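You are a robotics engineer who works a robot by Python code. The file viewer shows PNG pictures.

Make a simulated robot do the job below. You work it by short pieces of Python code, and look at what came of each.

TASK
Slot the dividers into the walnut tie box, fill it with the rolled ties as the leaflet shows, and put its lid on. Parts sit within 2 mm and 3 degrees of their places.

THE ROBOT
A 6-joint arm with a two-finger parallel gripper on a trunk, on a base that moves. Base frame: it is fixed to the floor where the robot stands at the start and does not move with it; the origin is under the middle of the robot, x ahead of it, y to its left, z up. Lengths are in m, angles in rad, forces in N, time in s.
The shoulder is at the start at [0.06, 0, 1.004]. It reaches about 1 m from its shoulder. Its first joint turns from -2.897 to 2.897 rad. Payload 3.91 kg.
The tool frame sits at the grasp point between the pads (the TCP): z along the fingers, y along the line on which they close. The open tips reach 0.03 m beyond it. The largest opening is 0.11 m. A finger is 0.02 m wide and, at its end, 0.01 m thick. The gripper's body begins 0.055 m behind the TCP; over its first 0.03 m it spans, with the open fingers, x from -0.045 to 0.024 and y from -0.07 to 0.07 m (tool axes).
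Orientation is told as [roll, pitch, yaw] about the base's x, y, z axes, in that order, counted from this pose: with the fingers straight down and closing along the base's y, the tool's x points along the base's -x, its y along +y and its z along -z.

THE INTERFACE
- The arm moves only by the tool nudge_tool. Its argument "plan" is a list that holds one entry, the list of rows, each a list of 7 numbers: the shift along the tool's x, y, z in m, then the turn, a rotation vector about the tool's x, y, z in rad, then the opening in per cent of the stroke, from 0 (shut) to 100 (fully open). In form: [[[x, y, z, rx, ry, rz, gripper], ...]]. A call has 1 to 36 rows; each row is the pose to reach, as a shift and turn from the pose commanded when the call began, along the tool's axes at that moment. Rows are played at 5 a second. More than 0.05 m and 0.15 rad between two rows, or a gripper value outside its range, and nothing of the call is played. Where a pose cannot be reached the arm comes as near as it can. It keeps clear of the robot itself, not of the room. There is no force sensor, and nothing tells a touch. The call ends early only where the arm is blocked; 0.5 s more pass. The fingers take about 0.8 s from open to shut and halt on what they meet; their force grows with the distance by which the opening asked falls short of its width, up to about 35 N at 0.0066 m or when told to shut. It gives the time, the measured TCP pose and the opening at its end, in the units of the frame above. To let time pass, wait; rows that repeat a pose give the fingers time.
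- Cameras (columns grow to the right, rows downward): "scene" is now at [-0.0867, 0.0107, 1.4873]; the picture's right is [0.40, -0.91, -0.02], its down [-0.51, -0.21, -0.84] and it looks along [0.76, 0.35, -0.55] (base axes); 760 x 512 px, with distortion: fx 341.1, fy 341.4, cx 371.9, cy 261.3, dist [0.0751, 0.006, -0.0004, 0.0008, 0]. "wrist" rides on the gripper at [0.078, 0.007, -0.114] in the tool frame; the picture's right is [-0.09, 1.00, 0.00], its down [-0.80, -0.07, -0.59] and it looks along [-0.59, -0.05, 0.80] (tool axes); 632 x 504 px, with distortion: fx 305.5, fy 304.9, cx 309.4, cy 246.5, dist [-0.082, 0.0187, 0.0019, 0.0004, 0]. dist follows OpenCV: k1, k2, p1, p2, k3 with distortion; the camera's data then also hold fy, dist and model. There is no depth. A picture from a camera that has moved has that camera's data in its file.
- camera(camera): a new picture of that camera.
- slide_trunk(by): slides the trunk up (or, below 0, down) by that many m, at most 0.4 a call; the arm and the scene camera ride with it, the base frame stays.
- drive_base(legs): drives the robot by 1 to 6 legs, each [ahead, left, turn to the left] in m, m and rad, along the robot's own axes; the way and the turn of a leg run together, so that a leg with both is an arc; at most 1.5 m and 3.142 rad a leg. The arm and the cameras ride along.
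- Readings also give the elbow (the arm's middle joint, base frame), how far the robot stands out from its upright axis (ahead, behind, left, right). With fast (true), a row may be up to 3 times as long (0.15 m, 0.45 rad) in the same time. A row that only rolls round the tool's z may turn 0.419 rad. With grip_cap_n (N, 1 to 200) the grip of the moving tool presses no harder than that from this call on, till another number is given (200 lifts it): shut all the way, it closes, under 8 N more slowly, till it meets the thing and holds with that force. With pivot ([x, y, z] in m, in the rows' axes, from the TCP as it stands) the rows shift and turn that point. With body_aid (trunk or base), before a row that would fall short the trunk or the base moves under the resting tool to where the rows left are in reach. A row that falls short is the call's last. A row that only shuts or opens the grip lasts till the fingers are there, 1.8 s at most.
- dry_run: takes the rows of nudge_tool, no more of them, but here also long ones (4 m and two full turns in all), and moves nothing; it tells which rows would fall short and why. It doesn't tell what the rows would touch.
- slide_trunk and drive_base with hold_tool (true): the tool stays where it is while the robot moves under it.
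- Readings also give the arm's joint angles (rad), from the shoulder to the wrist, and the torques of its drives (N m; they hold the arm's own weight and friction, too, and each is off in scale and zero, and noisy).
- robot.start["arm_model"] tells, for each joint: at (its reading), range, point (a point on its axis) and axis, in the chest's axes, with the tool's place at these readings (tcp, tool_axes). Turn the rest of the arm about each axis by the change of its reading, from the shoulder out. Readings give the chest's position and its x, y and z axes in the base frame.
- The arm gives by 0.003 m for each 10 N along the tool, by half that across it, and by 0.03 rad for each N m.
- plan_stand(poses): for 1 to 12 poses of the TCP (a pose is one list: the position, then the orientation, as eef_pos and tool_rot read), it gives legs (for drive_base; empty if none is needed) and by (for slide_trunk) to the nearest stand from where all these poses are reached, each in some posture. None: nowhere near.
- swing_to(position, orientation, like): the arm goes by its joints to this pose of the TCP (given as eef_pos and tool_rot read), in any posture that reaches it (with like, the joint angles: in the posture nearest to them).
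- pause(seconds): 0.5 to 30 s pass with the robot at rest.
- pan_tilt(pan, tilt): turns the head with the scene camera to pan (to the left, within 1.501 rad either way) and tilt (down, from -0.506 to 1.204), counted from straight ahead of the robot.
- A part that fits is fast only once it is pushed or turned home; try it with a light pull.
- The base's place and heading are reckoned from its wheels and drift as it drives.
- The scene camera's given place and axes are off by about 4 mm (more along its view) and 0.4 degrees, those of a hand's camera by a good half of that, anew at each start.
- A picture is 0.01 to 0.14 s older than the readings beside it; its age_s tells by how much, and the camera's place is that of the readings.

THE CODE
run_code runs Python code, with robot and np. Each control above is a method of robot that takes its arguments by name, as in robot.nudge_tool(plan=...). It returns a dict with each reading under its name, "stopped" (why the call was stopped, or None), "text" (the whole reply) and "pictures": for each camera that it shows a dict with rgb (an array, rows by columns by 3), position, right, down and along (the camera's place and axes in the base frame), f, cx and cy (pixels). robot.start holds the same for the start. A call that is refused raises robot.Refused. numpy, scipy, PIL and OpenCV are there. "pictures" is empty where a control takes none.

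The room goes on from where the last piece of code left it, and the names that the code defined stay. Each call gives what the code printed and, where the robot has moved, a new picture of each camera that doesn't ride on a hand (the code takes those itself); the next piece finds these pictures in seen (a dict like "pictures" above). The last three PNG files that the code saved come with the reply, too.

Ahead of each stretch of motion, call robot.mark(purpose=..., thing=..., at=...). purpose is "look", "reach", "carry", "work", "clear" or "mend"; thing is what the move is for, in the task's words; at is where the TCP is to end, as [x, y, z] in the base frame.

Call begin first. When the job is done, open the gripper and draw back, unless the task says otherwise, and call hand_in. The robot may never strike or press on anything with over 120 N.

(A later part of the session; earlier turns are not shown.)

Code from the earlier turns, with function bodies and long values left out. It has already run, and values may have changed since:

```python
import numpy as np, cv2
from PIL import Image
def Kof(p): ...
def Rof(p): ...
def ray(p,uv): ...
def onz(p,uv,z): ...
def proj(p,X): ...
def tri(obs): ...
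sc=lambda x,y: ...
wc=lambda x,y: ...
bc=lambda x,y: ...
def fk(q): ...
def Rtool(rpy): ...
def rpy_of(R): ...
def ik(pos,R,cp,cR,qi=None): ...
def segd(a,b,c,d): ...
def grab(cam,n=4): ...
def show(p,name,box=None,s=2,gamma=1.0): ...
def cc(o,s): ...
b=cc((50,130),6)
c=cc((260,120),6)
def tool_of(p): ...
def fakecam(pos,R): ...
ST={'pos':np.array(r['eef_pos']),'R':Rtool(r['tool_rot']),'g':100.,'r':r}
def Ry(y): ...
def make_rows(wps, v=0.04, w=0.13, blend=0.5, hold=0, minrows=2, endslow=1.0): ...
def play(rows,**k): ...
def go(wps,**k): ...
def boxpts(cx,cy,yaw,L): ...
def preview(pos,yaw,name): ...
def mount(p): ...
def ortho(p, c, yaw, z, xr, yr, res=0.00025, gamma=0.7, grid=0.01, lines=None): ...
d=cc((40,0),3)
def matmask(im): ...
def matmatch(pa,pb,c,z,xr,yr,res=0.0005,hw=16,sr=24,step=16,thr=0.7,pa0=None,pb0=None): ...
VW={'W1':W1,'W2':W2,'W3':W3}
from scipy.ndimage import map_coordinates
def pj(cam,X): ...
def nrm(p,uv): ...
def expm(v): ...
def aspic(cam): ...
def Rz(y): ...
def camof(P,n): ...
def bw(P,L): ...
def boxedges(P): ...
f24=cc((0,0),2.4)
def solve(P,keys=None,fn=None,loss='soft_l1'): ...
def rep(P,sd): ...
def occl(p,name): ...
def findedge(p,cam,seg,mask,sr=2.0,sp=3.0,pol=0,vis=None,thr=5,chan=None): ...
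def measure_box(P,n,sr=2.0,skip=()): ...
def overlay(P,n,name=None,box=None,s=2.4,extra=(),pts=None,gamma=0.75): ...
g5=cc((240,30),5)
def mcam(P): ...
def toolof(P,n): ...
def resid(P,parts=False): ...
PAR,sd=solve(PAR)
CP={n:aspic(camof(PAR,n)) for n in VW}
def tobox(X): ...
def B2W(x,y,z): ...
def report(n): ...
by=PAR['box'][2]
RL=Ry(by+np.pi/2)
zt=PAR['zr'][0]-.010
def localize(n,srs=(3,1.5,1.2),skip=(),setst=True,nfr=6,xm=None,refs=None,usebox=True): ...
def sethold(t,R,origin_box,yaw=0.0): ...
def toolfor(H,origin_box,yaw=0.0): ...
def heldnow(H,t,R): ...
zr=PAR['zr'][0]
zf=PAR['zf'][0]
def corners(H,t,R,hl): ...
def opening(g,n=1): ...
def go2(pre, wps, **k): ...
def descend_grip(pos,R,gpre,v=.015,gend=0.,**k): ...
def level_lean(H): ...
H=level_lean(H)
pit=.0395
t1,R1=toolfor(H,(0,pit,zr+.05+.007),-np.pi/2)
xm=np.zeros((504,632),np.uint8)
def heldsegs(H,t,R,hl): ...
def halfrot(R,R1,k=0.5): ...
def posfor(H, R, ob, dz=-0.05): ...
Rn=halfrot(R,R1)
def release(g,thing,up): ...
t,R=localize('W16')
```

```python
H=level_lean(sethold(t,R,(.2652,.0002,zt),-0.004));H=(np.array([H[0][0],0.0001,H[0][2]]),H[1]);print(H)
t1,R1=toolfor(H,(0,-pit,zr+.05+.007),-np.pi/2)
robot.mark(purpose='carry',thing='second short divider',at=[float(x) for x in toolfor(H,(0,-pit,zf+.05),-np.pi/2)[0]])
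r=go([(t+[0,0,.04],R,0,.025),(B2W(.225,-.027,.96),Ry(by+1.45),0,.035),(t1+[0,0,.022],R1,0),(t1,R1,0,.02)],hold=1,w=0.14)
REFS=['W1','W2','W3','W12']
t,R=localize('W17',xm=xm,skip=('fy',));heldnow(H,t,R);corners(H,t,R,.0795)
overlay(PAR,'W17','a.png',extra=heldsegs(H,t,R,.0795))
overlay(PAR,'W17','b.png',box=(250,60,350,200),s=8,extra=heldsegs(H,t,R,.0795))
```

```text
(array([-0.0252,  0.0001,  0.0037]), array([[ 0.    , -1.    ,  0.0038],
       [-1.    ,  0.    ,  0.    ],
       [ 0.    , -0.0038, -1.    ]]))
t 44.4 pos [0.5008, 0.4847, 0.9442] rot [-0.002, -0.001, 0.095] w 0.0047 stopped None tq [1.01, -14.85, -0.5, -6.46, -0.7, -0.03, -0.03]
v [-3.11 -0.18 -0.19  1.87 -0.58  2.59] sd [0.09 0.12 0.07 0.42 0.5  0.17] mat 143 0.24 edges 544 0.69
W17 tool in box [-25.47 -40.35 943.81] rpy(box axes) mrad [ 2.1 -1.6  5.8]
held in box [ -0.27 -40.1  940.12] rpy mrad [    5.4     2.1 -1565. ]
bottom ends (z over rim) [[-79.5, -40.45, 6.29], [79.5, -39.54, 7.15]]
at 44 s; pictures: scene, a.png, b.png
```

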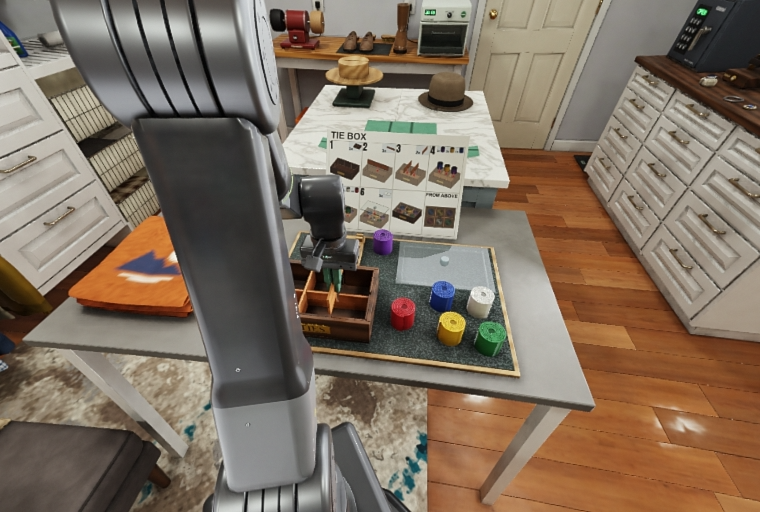

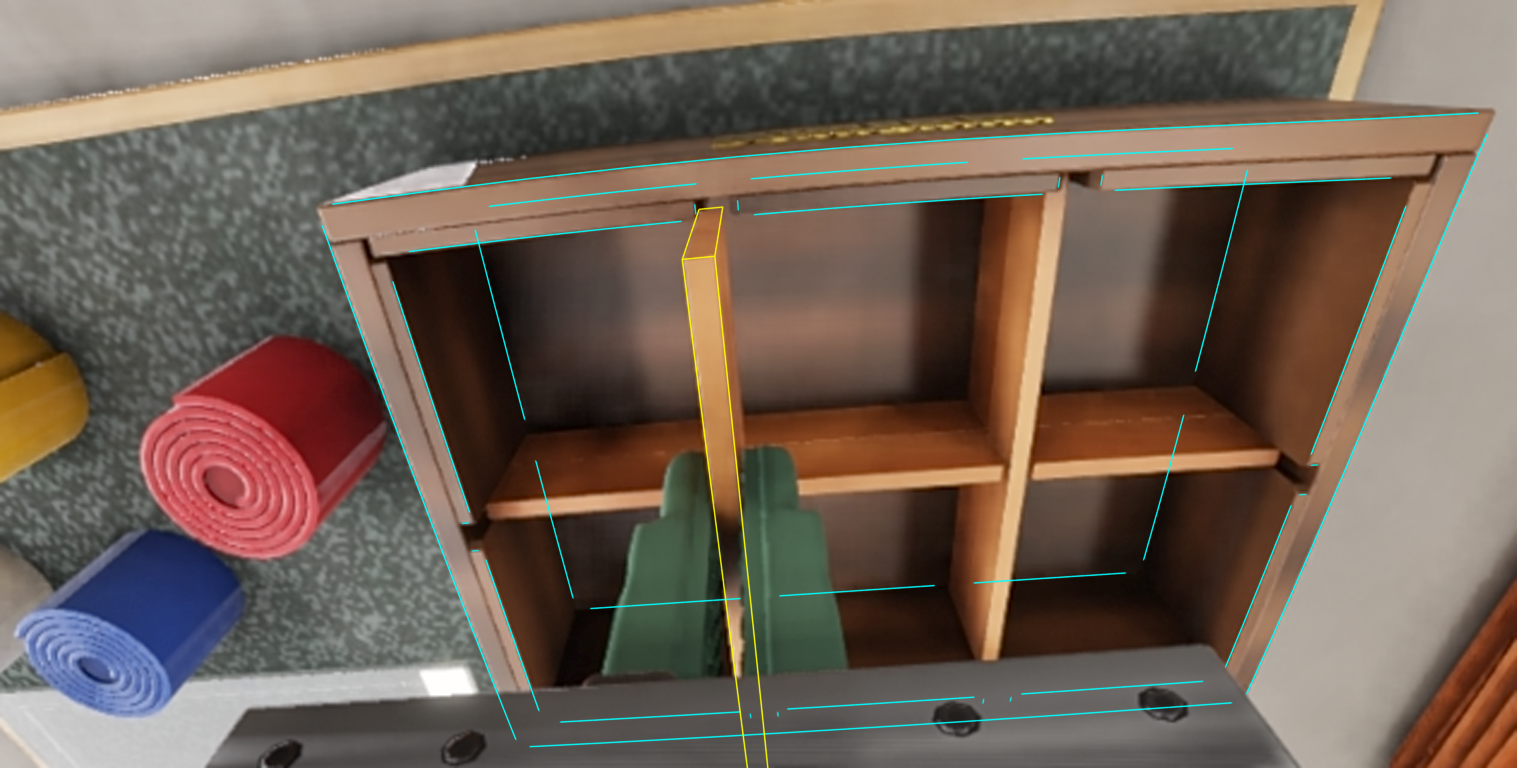

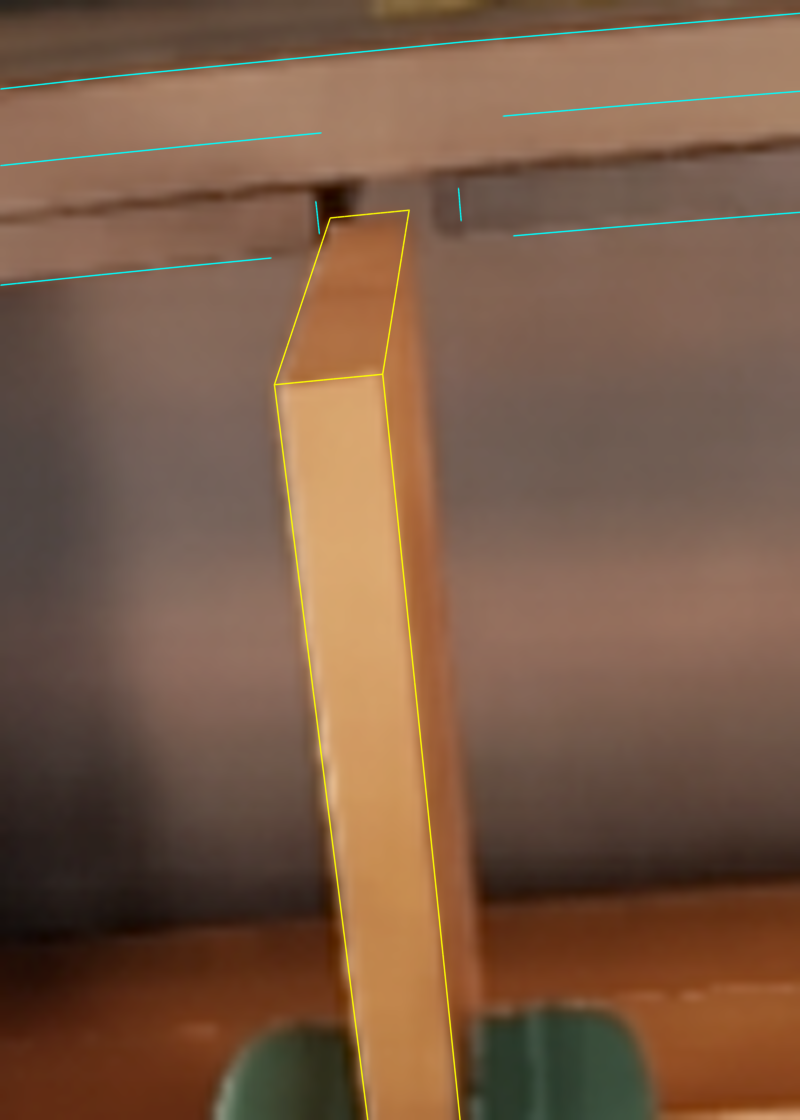

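```python
Rn=halfrot(R,R1,0.6)
r=go([(posfor(H,Rn,(-.0004,-pit,zr+.003)),Rn,0,.005),(posfor(H,Rn,(-.0004,-pit,zr-.009)),Rn,0,.007)])
t,R=localize('W18',xm=xm,skip=('fy',));heldnow(H,t,R);corners(H,t,R,.0795)
overlay(PAR,'W18','b.png',box=(220,60,380,240),s=6,extra=heldsegs(H,t,R,.0795))
```

```text
t 45.8 pos [0.4989, 0.4846, 0.9292] rot [0.0, 0.001, 0.087] w 0.0047 stopped None tq [1.03, -14.51, -0.54, -5.83, -0.73, 0.05, 0.1]
v [-0.3   0.2  -0.48  0.99 -1.45  1.11] sd [0.08 0.11 0.06 0.41 0.49 0.16] mat 130 0.2 edges 554 0.74
W18 tool in box [-26.28 -39.85 928.81] rpy(box axes) mrad [ 3.1 -0.2 -1.3]
held in box [ -1.08 -39.77 925.09] rpy mrad [    4.1     3.1 -1572.1]
bottom ends (z over rim) [[-80.38, -39.52, -8.63], [78.62, -39.72, -7.99]]
at 46 s; pictures: scene, b.png
```

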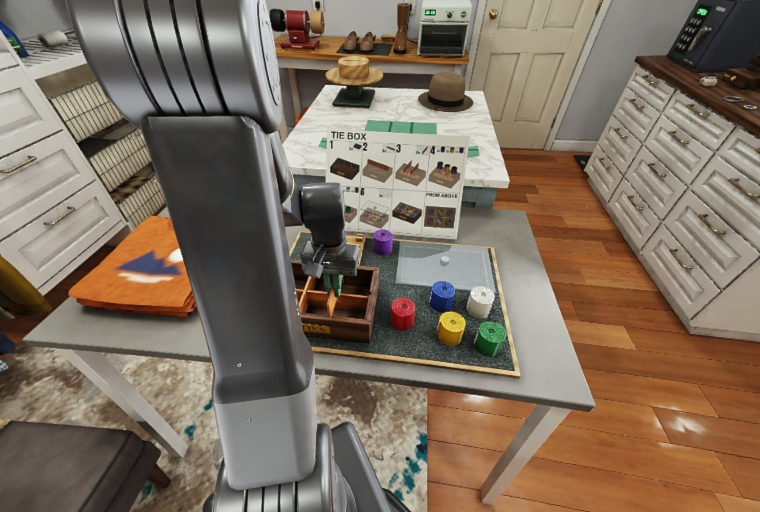

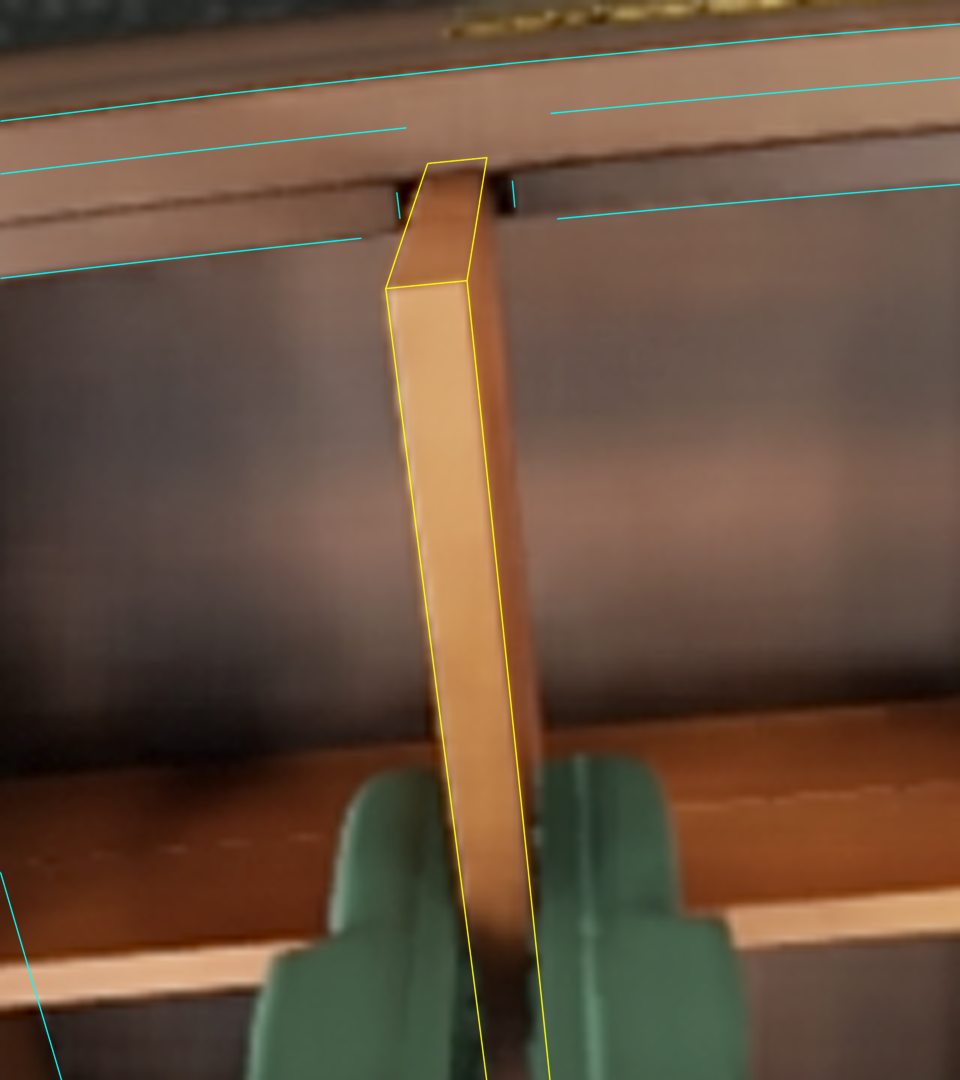

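```python
Rn=halfrot(R,R1)
r=go([(posfor(H,Rn,(0,-pit-.0002,zf+.04)),Rn,0,.015),(posfor(H,Rn,(0,-pit-.0002,zf-.001)),Rn,0,.009)],hold=1)
t,R=localize('W19',xm=xm,skip=('fy',));heldnow(H,t,R);corners(H,t,R,.0795)
overlay(PAR,'W19','a.png',extra=heldsegs(H,t,R,.0795))
```

```text
t 47.7 pos [0.5004, 0.4848, 0.873] rot [0.0, 0.003, 0.09] w 0.0047 stopped None tq [0.77, -16.03, -0.49, -3.78, -0.51, 0.2, 0.06]
v [-0.37  0.55 -1.17  1.94  1.53  3.4 ] sd [0.07 0.15 0.07 0.63 0.74 0.21] mat 6 0.53 edges 497 0.85
W19 tool in box [-25.4  -39.62 873.23] rpy(box axes) mrad [ 1.6  5.  -0.1]
held in box [ -0.22 -39.52 869.38] rpy mrad [   -1.1     1.6 -1570.9]
bottom ends (z over rim) [[-79.78, -39.43, -63.93], [79.22, -39.45, -64.12]]
at 48 s; pictures: scene, a.png
```

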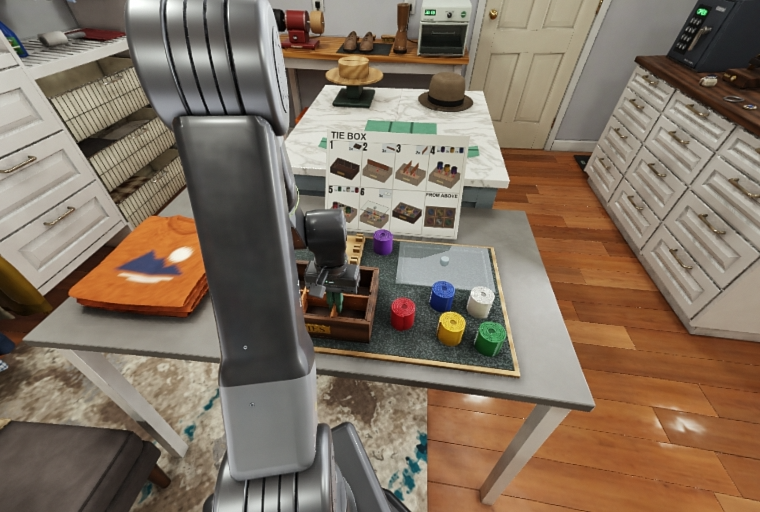

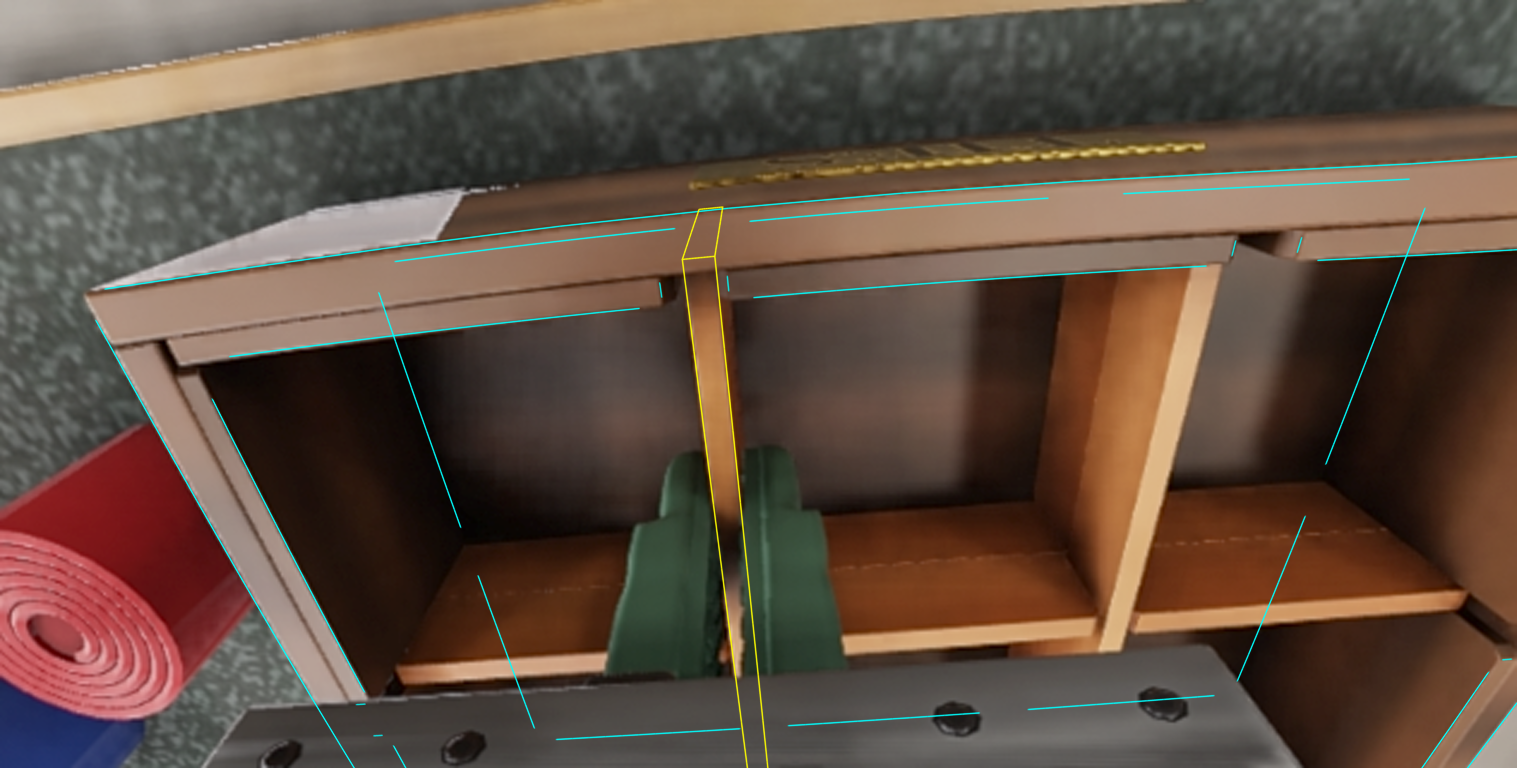

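```python
for n,obs in [('purple',[('W1',b(212,476)),('W2',d(37,195)),('W3',f24(398,130)),('S1',c(740,684))]),('red',[('W17',f24(225,487)),('W12',f24(8,503)),('W19',f24(57,636)),('S1',c(868,1118))]),('blue',[('W17',f24(96,668)),('S1',c(1107,1008))])]:
    X,er=tri([(CP[k],uv) for k,uv in obs]);print(n,tobox(X),er)
ztie=0.868
ims=[ortho(CP[n],B2W(.242,-.124,0)[:2],by,ztie,(-.035,.035),(-.035,.035),0.00015,0.9) for n in('W1','W2','W3')]
ims2=[ortho(CP[n],B2W(-.010,-.20,0)[:2],by,ztie,(-.035,.035),(-.035,.035),0.00015,0.9) for n in('W12','W17','W18')]
Image.fromarray(np.vstack([np.hstack(ims),np.hstack(ims2)])).save('a.png')
Image.fromarray(ortho(CP['S1'],PAR['box'][:2],by,ztie,(-.12,.32),(-.5,0),0.0004,0.9,grid=0.02)).save('b.png')
```

```text
purple [ 0.2437 -0.1216  0.8667] [array([-0.16,  0.49]), array([-0.12, -0.13]), array([0.55, 0.05]), array([0.  , 0.15])]
red [-0.0152 -0.1982  0.8663] [array([-0.75, -0.65]), array([1.45, 0.98]), array([-1.16,  0.29]), array([-0.1 ,  0.16])]
blue [ 0.0545 -0.2899  0.8661] [array([-0.09,  0.69]), array([-0.04,  0.26])]
at 48 s; pictures: a.png, b.png
```

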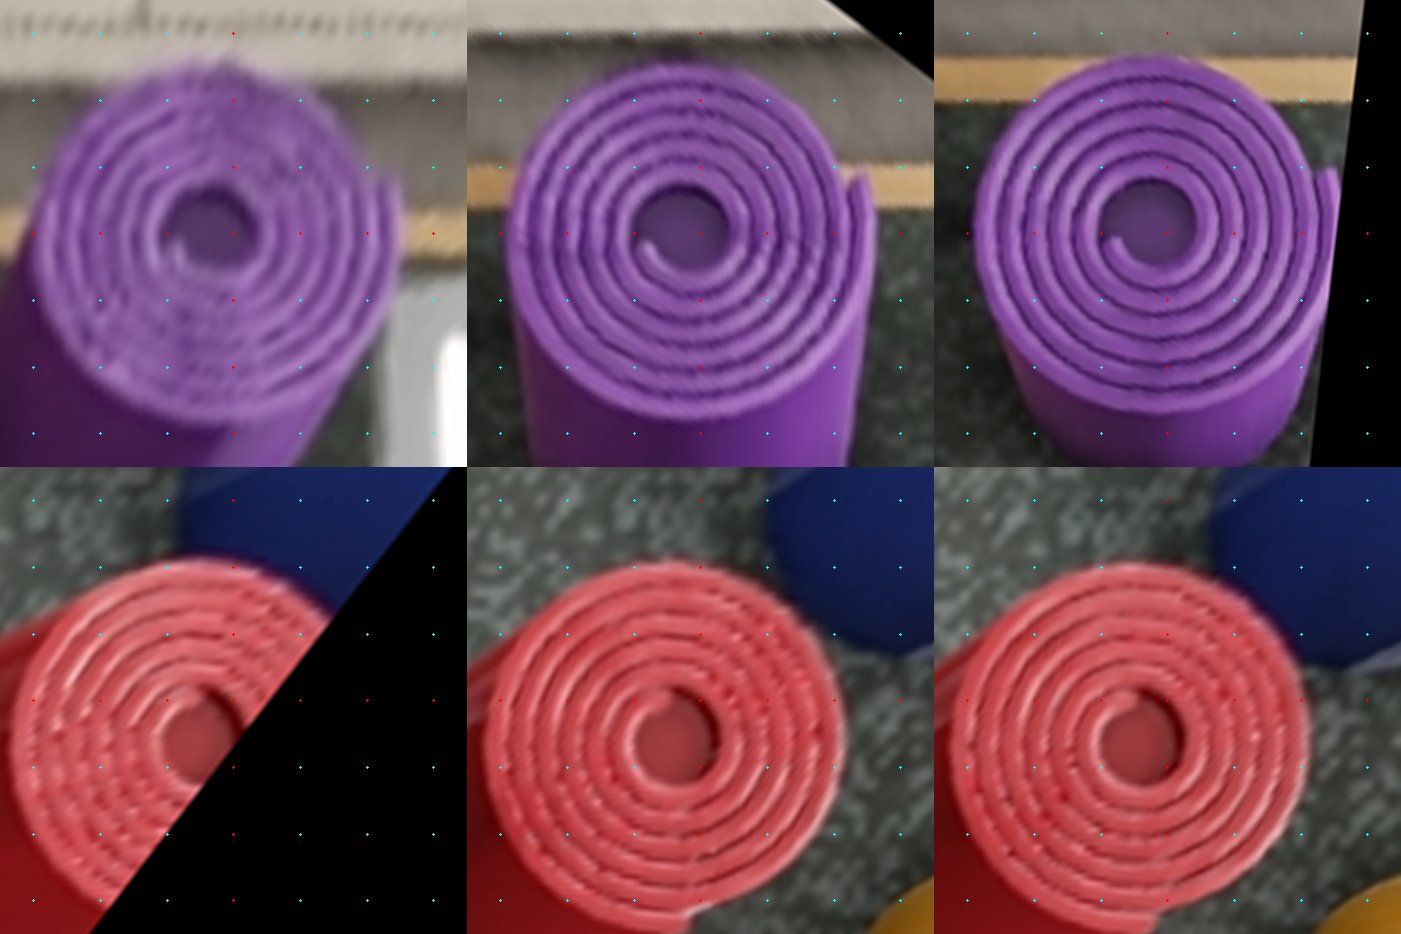

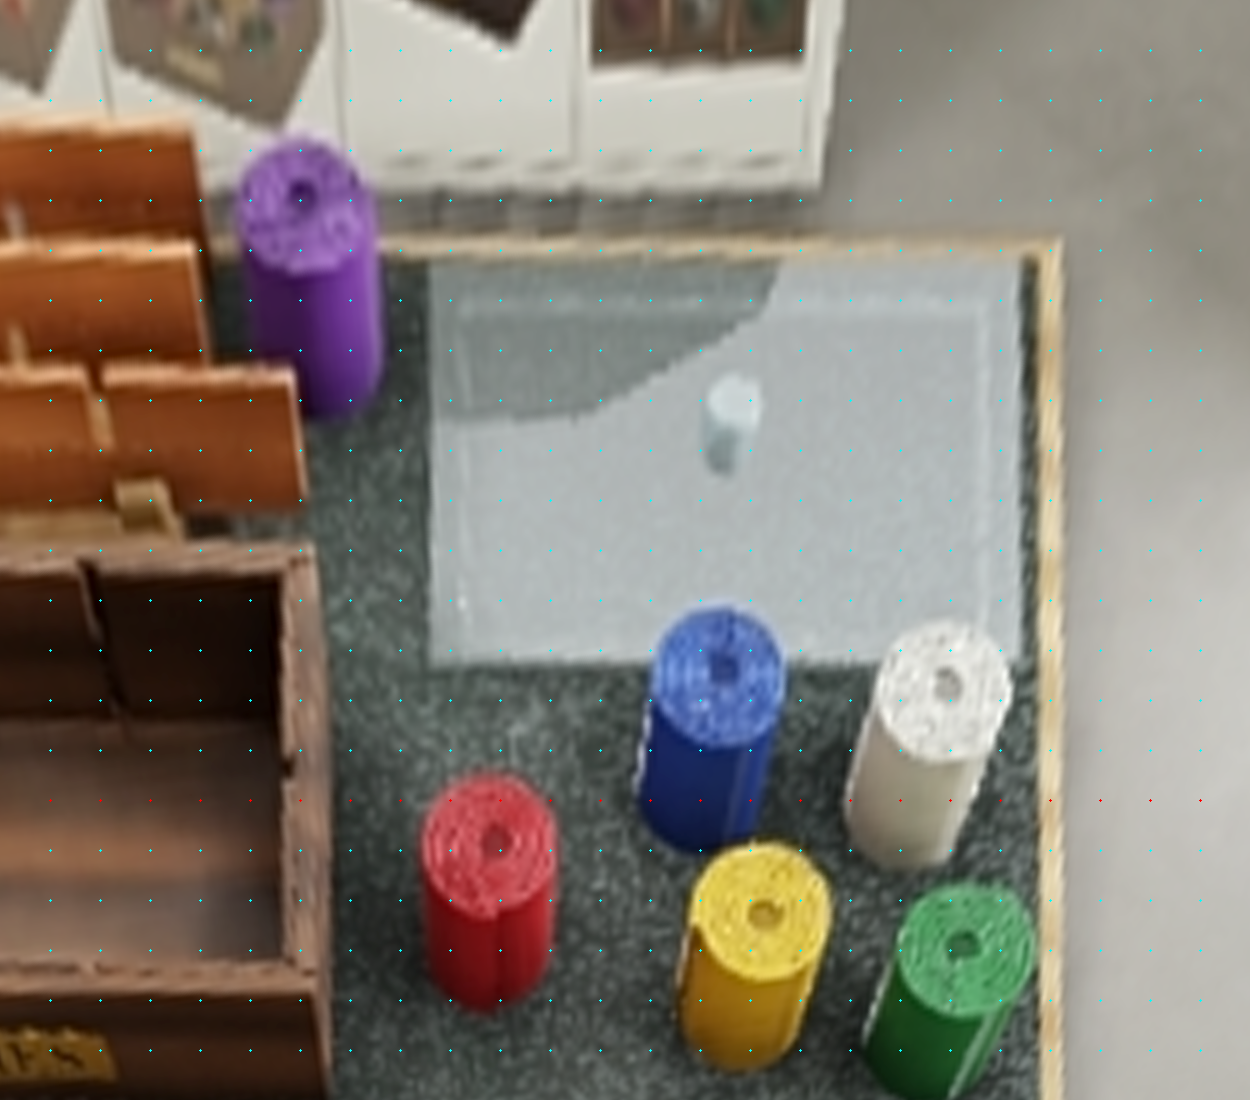

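```python
mc=aspic(mcam(PAR))
def onx(uv,x):
    dd=ray(mc,uv);o=mc['position'];return o+dd*((x-o[0])/dd[:,0])[:,None]
pts=[g5(498,771),g5(570,766),g5(600,785),g5(615,830),g5(632,897),g5(690,903),g5(715,980),g5(725,1025),g5(750,1075),g5(803,1222),g5(585,1238)]
X=onx(pts,.0095);X[:,1]-=.0176;print((X*1000).round(1))
f6=lambda x,y:cc((390,160),6)(x-720,y)
pts=[f6(856,115),f6(935,104),f6(985,125),f6(1020,185),f6(1075,262),f6(1160,268),f6(1245,380),f6(1275,420),f6(1320,455),f6(1438,620),f6(1210,660)]
X=onx(pts,.0095);X[:,1]-=.055;print((X*1000).round(1))
# leaflet, rectified
def leaf(p,y0,y1,s0,s1,res=0.0002):
    u=np.array([np.sin(.56),0,np.cos(.56)]);ss=np.arange(s1,s0,-res);ys=np.arange(y1,y0,-res)
    S,Y=np.meshgrid(ss,ys,indexing='ij');L=np.array([.3237,0,.81])+S.reshape(-1,1)*u+Y.reshape(-1,1)*np.array([0,1,0])
    uv=pj((p['position'],Rof(p),p),bw(PAR,L)).astype(np.float32)
    return cv2.remap(p['rgb'],uv[:,0].reshape(S.shape),uv[:,1].reshape(S.shape),cv2.INTER_CUBIC)
Image.fromarray(np.vstack([leaf(CP[n],-.16,.07,.0,.09,0.00018) for n in('W15','W16','W10')])).save('a.png')
```

```text
[[  9.5   0.9  30.1]
 [  9.5   8.3  30. ]
 [  9.5  10.7  25.1]
 [  9.5  10.8  15.3]
 [  9.5  10.5   2.5]
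 [  9.5  15.3   0.7]
 [  9.5  15.  -11.7]
 [  9.5  14.6 -18. ]
 [  9.5  15.1 -24.6]
 [  9.5  15.2 -40.9]
 [  9.5   0.9 -41. ]]
[[  9.5   1.   29.8]
 [  9.5   8.1  30.9]
 [  9.5  10.9  26.2]
 [  9.5   9.9  15.1]
 [  9.5   9.6   2.5]
 [  9.5  15.3   0.8]
 [  9.5  14.8 -14.4]
 [  9.5  14.6 -19.2]
 [  9.5  15.6 -23.2]
 [  9.5  14.7 -39.2]
 [  9.5   1.  -41.1]]
at 48 s; pictures: a.png
```

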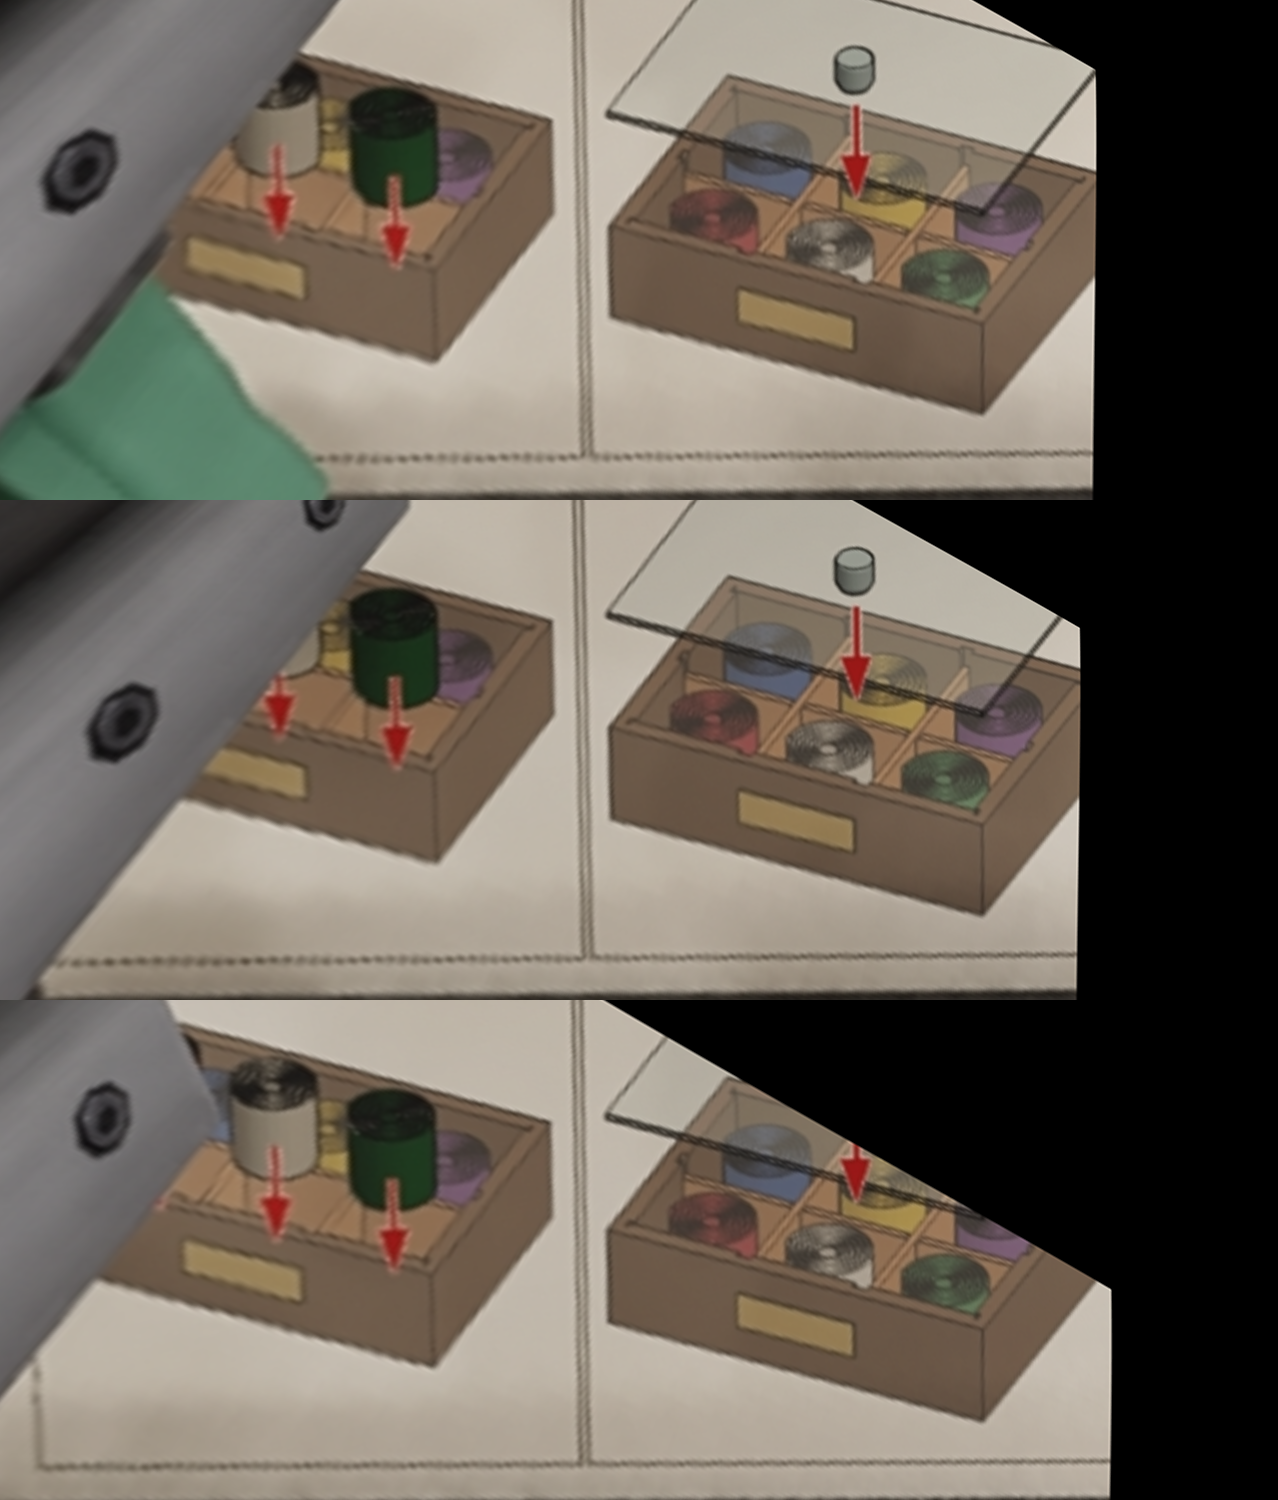

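```python
from scipy.optimize import minimize
def spiral_score(cam,cen,Rw,pitch,mask=None,rr=(.009,.0235),ret=False):
    p=cam[2]
    if 'hp' not in p:
        g=np.log(p['rgb'].astype(np.float32).sum(2)+20);p['hp']=cv2.GaussianBlur(g,(0,0),.5)-cv2.GaussianBlur(g,(0,0),3.5)
    rad,th=np.meshgrid(np.linspace(*rr,60),np.linspace(0,2*np.pi,120,endpoint=False))
    X=np.c_[(rad*np.cos(th)).ravel(),(rad*np.sin(th)).ravel(),np.zeros(rad.size)]@Rw.T+cen
    uv=pj(cam,X);I=map_coordinates(p['hp'],[uv[:,1],uv[:,0]],order=1,cval=0)
    w_=np.sin(np.pi*(rad.ravel()-rr[0])/(rr[1]-rr[0]))**.5
    if mask is not None: w_=w_*(1-map_coordinates(mask.astype(np.float32),[uv[:,1],uv[:,0]],order=1,cval=1))
    I=np.tanh(I/0.12)
    C=(w_*I*np.exp(-1j*(2*np.pi*rad.ravel()/pitch-th.ravel()))).sum()/np.sqrt((w_*I*I).sum()*w_.sum()+1e-9)
    return C if ret else abs(C)
def camP(p): return (np.array(p['position']),Rof(p),p)
def fit_spiral(cam,c0,Rw,pitch,sr=.003,mask=None,freep=False):
    best=max(((spiral_score(cam,c0+Rw@[dx,dy,0],Rw,pitch,mask),dx,dy) for dx in np.arange(-sr,sr+1e-6,.001) for dy in np.arange(-sr,sr+1e-6,.001)))
    x0=[best[1]*1e3,best[2]*1e3]+([pitch*1e4] if freep else [])
    s=minimize(lambda x:-spiral_score(cam,c0+Rw@[x[0]/1e3,x[1]/1e3,0],Rw,x[2]/1e4 if freep else pitch,mask),x0,method='Nelder-Mead',options=dict(xatol=.01,fatol=1e-5,initial_simplex=np.array(x0)+np.r_[np.zeros((1,len(x0))),.4*np.eye(len(x0))]))
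    return c0+Rw@[s.x[0]/1e3,s.x[1]/1e3,0],-s.fun,(s.x[2]/1e4 if freep else pitch)
RB=Rz(by)
for nm,c0,vs in [('purple',(.243,-.122),('W2','W3')),('red',(-.016,-.196),('W17','W18','W19'))]:
    ob=[]
    for n in vs:
        X,s,pp=fit_spiral(camP(CP[n]),B2W(*c0,.867),RB,.0037,freep=True,mask=occl(CP[n],'W'));print(nm,n,tobox(X),round(s,2),round(pp*1e3,3));ob.append((CP[n],proj(CP[n],X)))
    X,er=tri(ob);print(tobox(X),er)
```

```text
purple W2 [ 0.2428 -0.1221  0.867 ] 0.64 3.773
purple W3 [ 0.2432 -0.1222  0.867 ] 0.66 3.748
[ 0.2437 -0.1222  0.8658] [array([-0.03, -0.08]), array([0.02, 0.11])]
red W17 [-0.0156 -0.197   0.867 ] 0.56 3.749
red W18 [-0.0157 -0.1969  0.867 ] 0.55 3.742
red W19 [-0.0159 -0.1962  0.867 ] 0.53 3.705
[-0.0148 -0.1984  0.8654] [array([0.03, 0.04]), array([0.07, 0.05]), array([-0.14, -0.1 ])]
at 48 s; pictures: none, as the robot has not moved
```

```python
TIE={'purple':(.2437,-.1222),'yellow':(-.0445,-.3055),'blue':(.055,-.289),'green':(-.057,-.3845),'white':(.0465,-.378),'red':(-.015,-.198)}
CELL={'blue':(pit,2*pit),'yellow':(pit,0),'purple':(pit,-2*pit),'red':(-pit,2*pit),'white':(-pit,0),'green':(-pit,-2*pit)}
RD=Ry(by+np.pi/4);ZP=.8657;PITCH=.00377;ZG=.8807;zm=PAR['zm'][0];GO=70.
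def look_tie(n,name,refs=None,usebox=False):
    t,R=localize(n,refs=refs,usebox=usebox,skip=('fy','fx'))
    p=CP[n];X,s,pp=fit_spiral(camP(p),B2W(*TIE[name],ZP),RB,PITCH,sr=.004)
    X2,s2,pp=fit_spiral(camP(p),X,RB,PITCH,sr=0,freep=True)
    print(name,'at',(tobox(X)*1000).round(2),'score',round(s,2),'free pitch',round(pp*1e3,3),'in tool',(R.T@(X-t)*1000).round(2))
    th=np.linspace(0,2*np.pi,37);ring=X+np.c_[.028*np.cos(th),.028*np.sin(th),0*th+.001]
    overlay(PAR,n,'a.png',extra=[(ring[i],ring[i+1]) for i in range(36)],s=2)
    return t,R,X
t,R=release(32,'second short divider',0.05)
robot.mark(purpose='reach',thing='purple tie',at=[float(x) for x in B2W(*TIE['purple'],ZG)])
r=go([(t+[0,0,.05],R,32,.03),(B2W(.01,-.05,.945),Ry(by+.1),40),(B2W(.22,-.115,.94),RD,GO),(B2W(*TIE['purple'],.925),RD,GO,.03),(B2W(*TIE['purple'],.908),RD,GO,.02)])
t,R,X=look_tie('W20','purple',refs=['W2','W3','W10','W15'])
```

```text
t 48.5 pos [0.4995, 0.4849, 0.8725] rot [0.0, 0.005, 0.09] w 0.0351 stopped None tq [0.8, -16.67, -0.59, -5.08, -0.58, 0.06, 0.02]
t 52.4 pos [0.7751, 0.4274, 0.907] rot [0.002, 0.0, 0.877] w 0.0767 stopped None tq [1.21, -28.04, -0.55, -9.14, -0.83, 0.12, -0.05]
v [-0.9  -0.28 -1.04 -0.   -1.35 -1.55] sd [0.19 0.08 0.13 0.44 0.88 0.18] mat 663 0.16 edges 0 None
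W20 tool in box [ 243.65 -122.68  906.44] rpy(box axes) mrad [  3.3  -0.1 785.7]
purple at [ 243.68 -122.08  865.7 ] score 0.65 free pitch 3.817 in tool [-0.45  0.27 40.74]
at 52 s; pictures: scene, a.png
```

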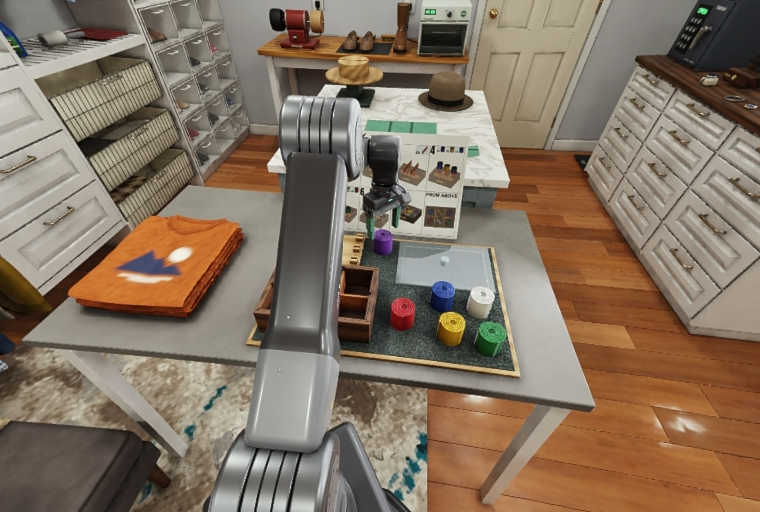

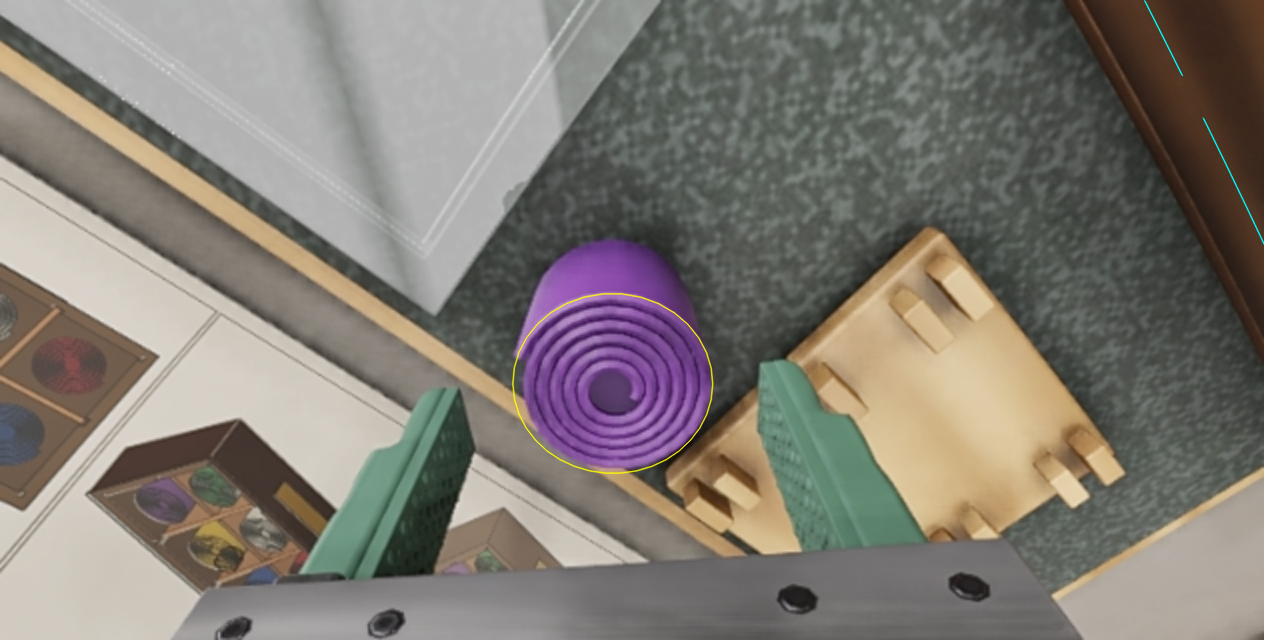

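```python
def grip_tie(n,name,X,R,refs=None):
    r=descend_grip(np.array([X[0],X[1],ZG]),halfrot(R,RD,.6),62,v=.018,grip_cap_n=15)
    t,R=localize(n,refs=refs,usebox=False)
    p=CP[n];X,s,pp=fit_spiral(camP(p),np.array([X[0],X[1],ZP]),RB,PITCH,sr=.003)
    X2,s2,pp=fit_spiral(camP(p),X,RB,PITCH,sr=0,freep=True)
    h=R.T@(X-t);print(name,'at',(tobox(X)*1000).round(2),'score',round(s,2),'free pitch',round(pp*1e3,3),'in tool',(h*1000).round(2))
    th=np.linspace(0,2*np.pi,37);ring=X+np.c_[.028*np.cos(th),.028*np.sin(th),0*th+.001]
    overlay(PAR,n,'a.png',extra=[(ring[i],ring[i+1]) for i in range(36)],s=2)
    return t,R,(h,R.T@RB)
t,R,H=grip_tie('W21','purple',X,R,refs=['W3','W15','W20'])
```

```text
t 54.5 pos [0.7745, 0.4279, 0.8797] rot [0.0, 0.004, 0.878] w 0.0548 stopped None tq [1.3, -28.39, -0.55, -8.99, -0.8, 0.1, -0.06]
v [-1.72 -0.86 -0.47 -1.86 -1.33 -1.48] sd [0.14 0.06 0.09 0.36 0.72 0.16] mat 597 0.18 edges 0 None
W21 tool in box [ 243.75 -122.01  880.49] rpy(box axes) mrad [ -0.    5.7 785.9]
purple at [ 243.68 -122.35  865.7 ] score 0.63 free pitch 3.784 in tool [ 0.2  -0.19 14.79]
at 55 s; pictures: scene, a.png
```

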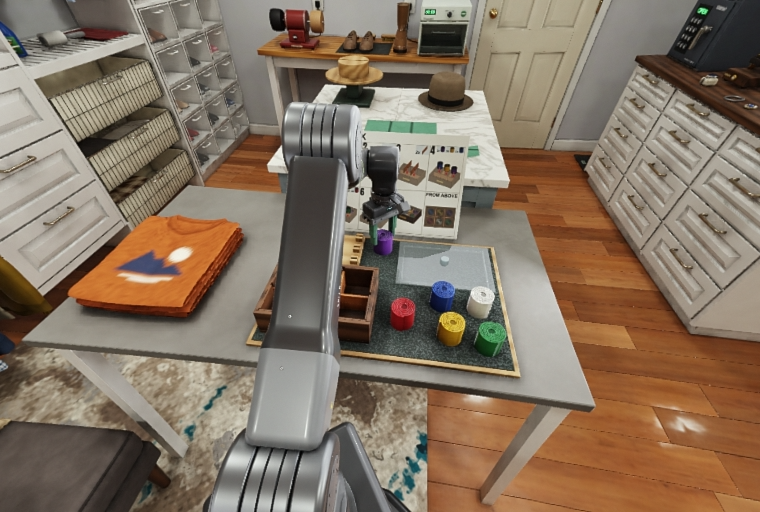

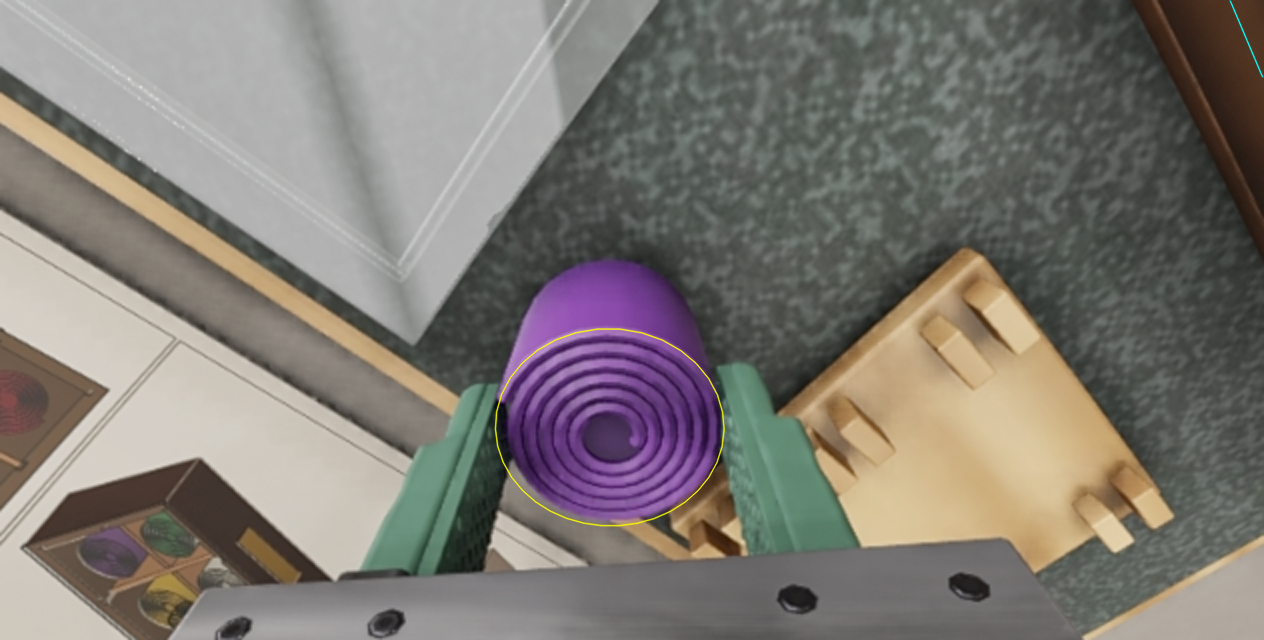

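```python
HT=ZP-zm
def inhand(n,H):
    X,s,_=fit_spiral((*mcam(PAR)[:2],VW[n]),H[0],H[1],PITCH,sr=.002);print('in hand now',(X*1000).round(2),'was',(H[0]*1000).round(2),'score',round(s,2));return (X,H[1])
def tiexm():
    m=np.zeros((504,632),np.uint8);cv2.ellipse(m,(305,200),(66,78),0,0,360,1,-1);return m
def tiestate(H,t,R,name):
    top=tobox(t+R@H[0]);bot=tobox(t+R@(H[0]+H[1]@[0,0,-HT]));cx,cy=CELL[name]
    print(name,'top off',((top[:2]-[cx,cy])*1000).round(2),'bottom off',((bot[:2]-[cx,cy])*1000).round(2),'over floor',round((bot[2]-zf)*1000,2));return top,bot
def carry_tie(n,name,H,t,R,refs):
    cx,cy=CELL[name];t1,R1=toolfor(H,(cx,cy,zf+HT))
    robot.mark(purpose='carry',thing=name+' tie',at=[float(x) for x in t1])
    dv=t1-t;dv[2]=0;u=dv/np.linalg.norm(dv)
    hi=lambda p_,z:np.array([p_[0],p_[1],z])
    r=go([(hi(t,.945),R,0,.03),(hi(t+u*.025,.975),R1,0,.035),(hi(t1-u*.012,.975),R1,0),(hi(t1,.958),R1,0,.025),(t1+[0,0,.029],R1,0,.022)])
    t,R=localize(n,refs=refs,xm=tiexm(),skip=('fx','fy'));H=inhand(n,H);tiestate(H,t,R,name)
    overlay(PAR,n,'a.png',s=2,pts=np.vstack([x[4] for x in VW[n]['me']]))
    return t,R,H,R1
t,R,H,R1=carry_tie('W22','purple',H,t,R,['W3','W17','W20'])
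```

```text
t 58.2 pos [0.5675, 0.4505, 0.9167] rot [0.0, 0.005, 0.879] w 0.0544 stopped None tq [1.06, -18.9, -0.54, -6.57, -0.72, -0.01, -0.03]
v [-0.61 -0.86 -1.39  2.    0.05 -1.16] sd [0.09 0.05 0.05 0.26 0.38 0.15] mat 200 0.4 edges 409 0.35
W22 tool in box [ 39.41 -78.83 916.65] rpy(box axes) mrad [  2.1   5.6 786.3]
in hand now [ 0.15 -0.29 14.79] was [ 0.2  -0.19 14.79] score 0.63
purple top off [-0.06 -0.18] bottom off [-0.14 -0.1 ] over floor 28.24
at 58 s; pictures: scene, a.png
```

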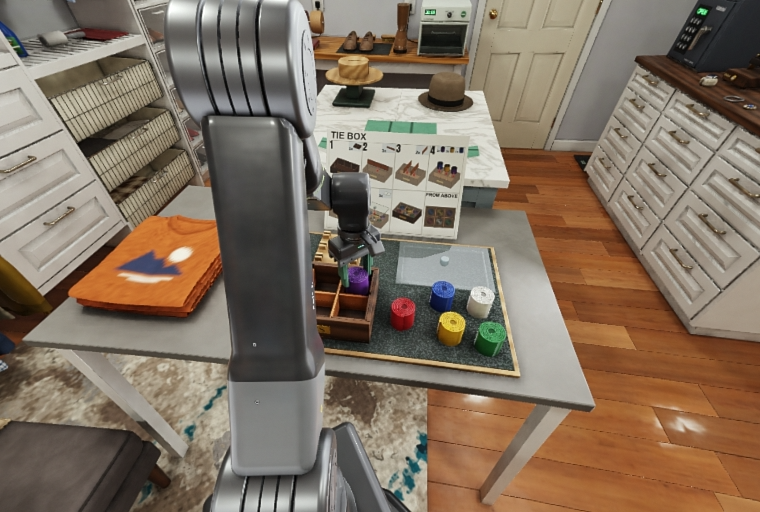

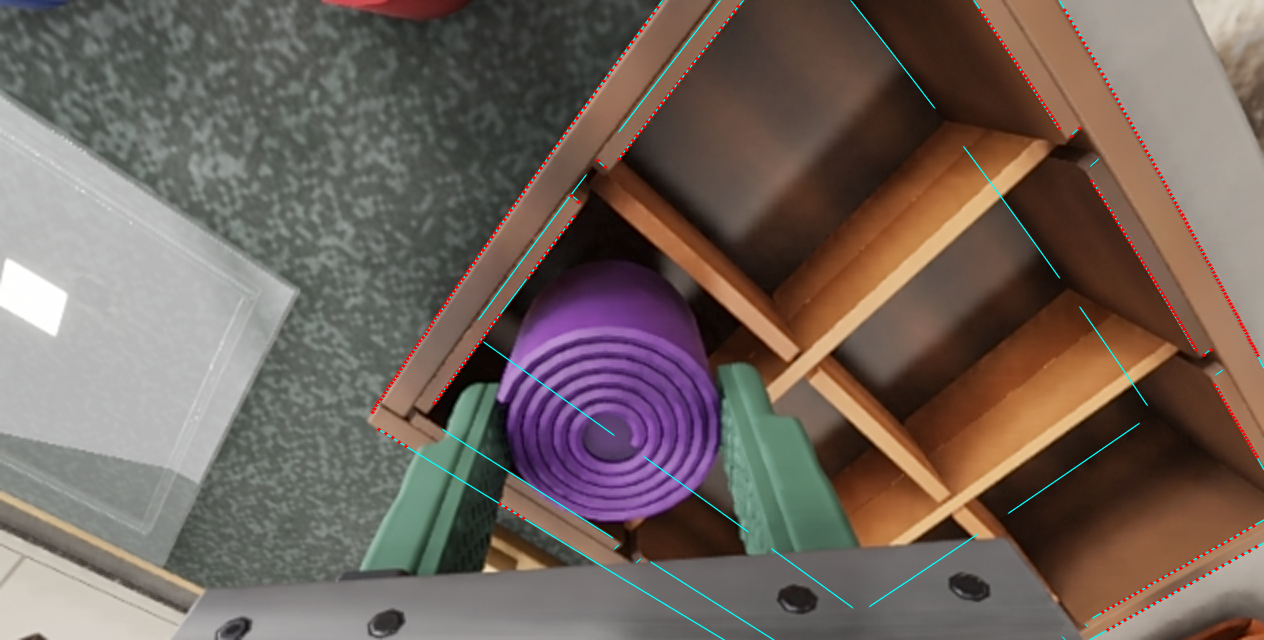

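```python
def lower_tie(n,name,H,t,R,R1,refs,dz=0.0):
    cx,cy=CELL[name];Rn=halfrot(R,R1,.5)
    r=go([(posfor(H,Rn,(cx,cy,zf+.008),-HT),Rn,0,.015),(posfor(H,Rn,(cx,cy,zf+dz),-HT),Rn,0,.007)])
    t,R=localize(n,refs=refs,xm=tiexm(),skip=('fx','fy'));H=inhand(n,H);tiestate(H,t,R,name)
    overlay(PAR,n,'a.png',s=2,pts=np.vstack([x[4] for x in VW[n]['me']]))
    return t,R,H
t,R,H=lower_tie('W23','purple',H,t,R,R1,['W22'])
```

```text
t 59.7 pos [0.5685, 0.452, 0.889] rot [-0.001, 0.004, 0.878] w 0.0544 stopped None tq [0.3, -19.48, -0.57, -6.37, -0.66, 0.16, 0.03]
v [ 0.28 -0.03 -0.29  0.44 -0.93 -0.39] sd [0.06 0.03 0.04 0.21 0.27 0.13] mat 330 0.58 edges 324 0.47
W23 tool in box [ 39.82 -78.87 888.35] rpy(box axes) mrad [  1.7   5.7 786.7]
in hand now [ 0.15 -0.18 14.79] was [ 0.15 -0.29 14.79] score 0.62
purple top off [ 0.26 -0.14] bottom off [ 0.2  -0.07] over floor -0.06
at 60 s; pictures: scene, a.png
```

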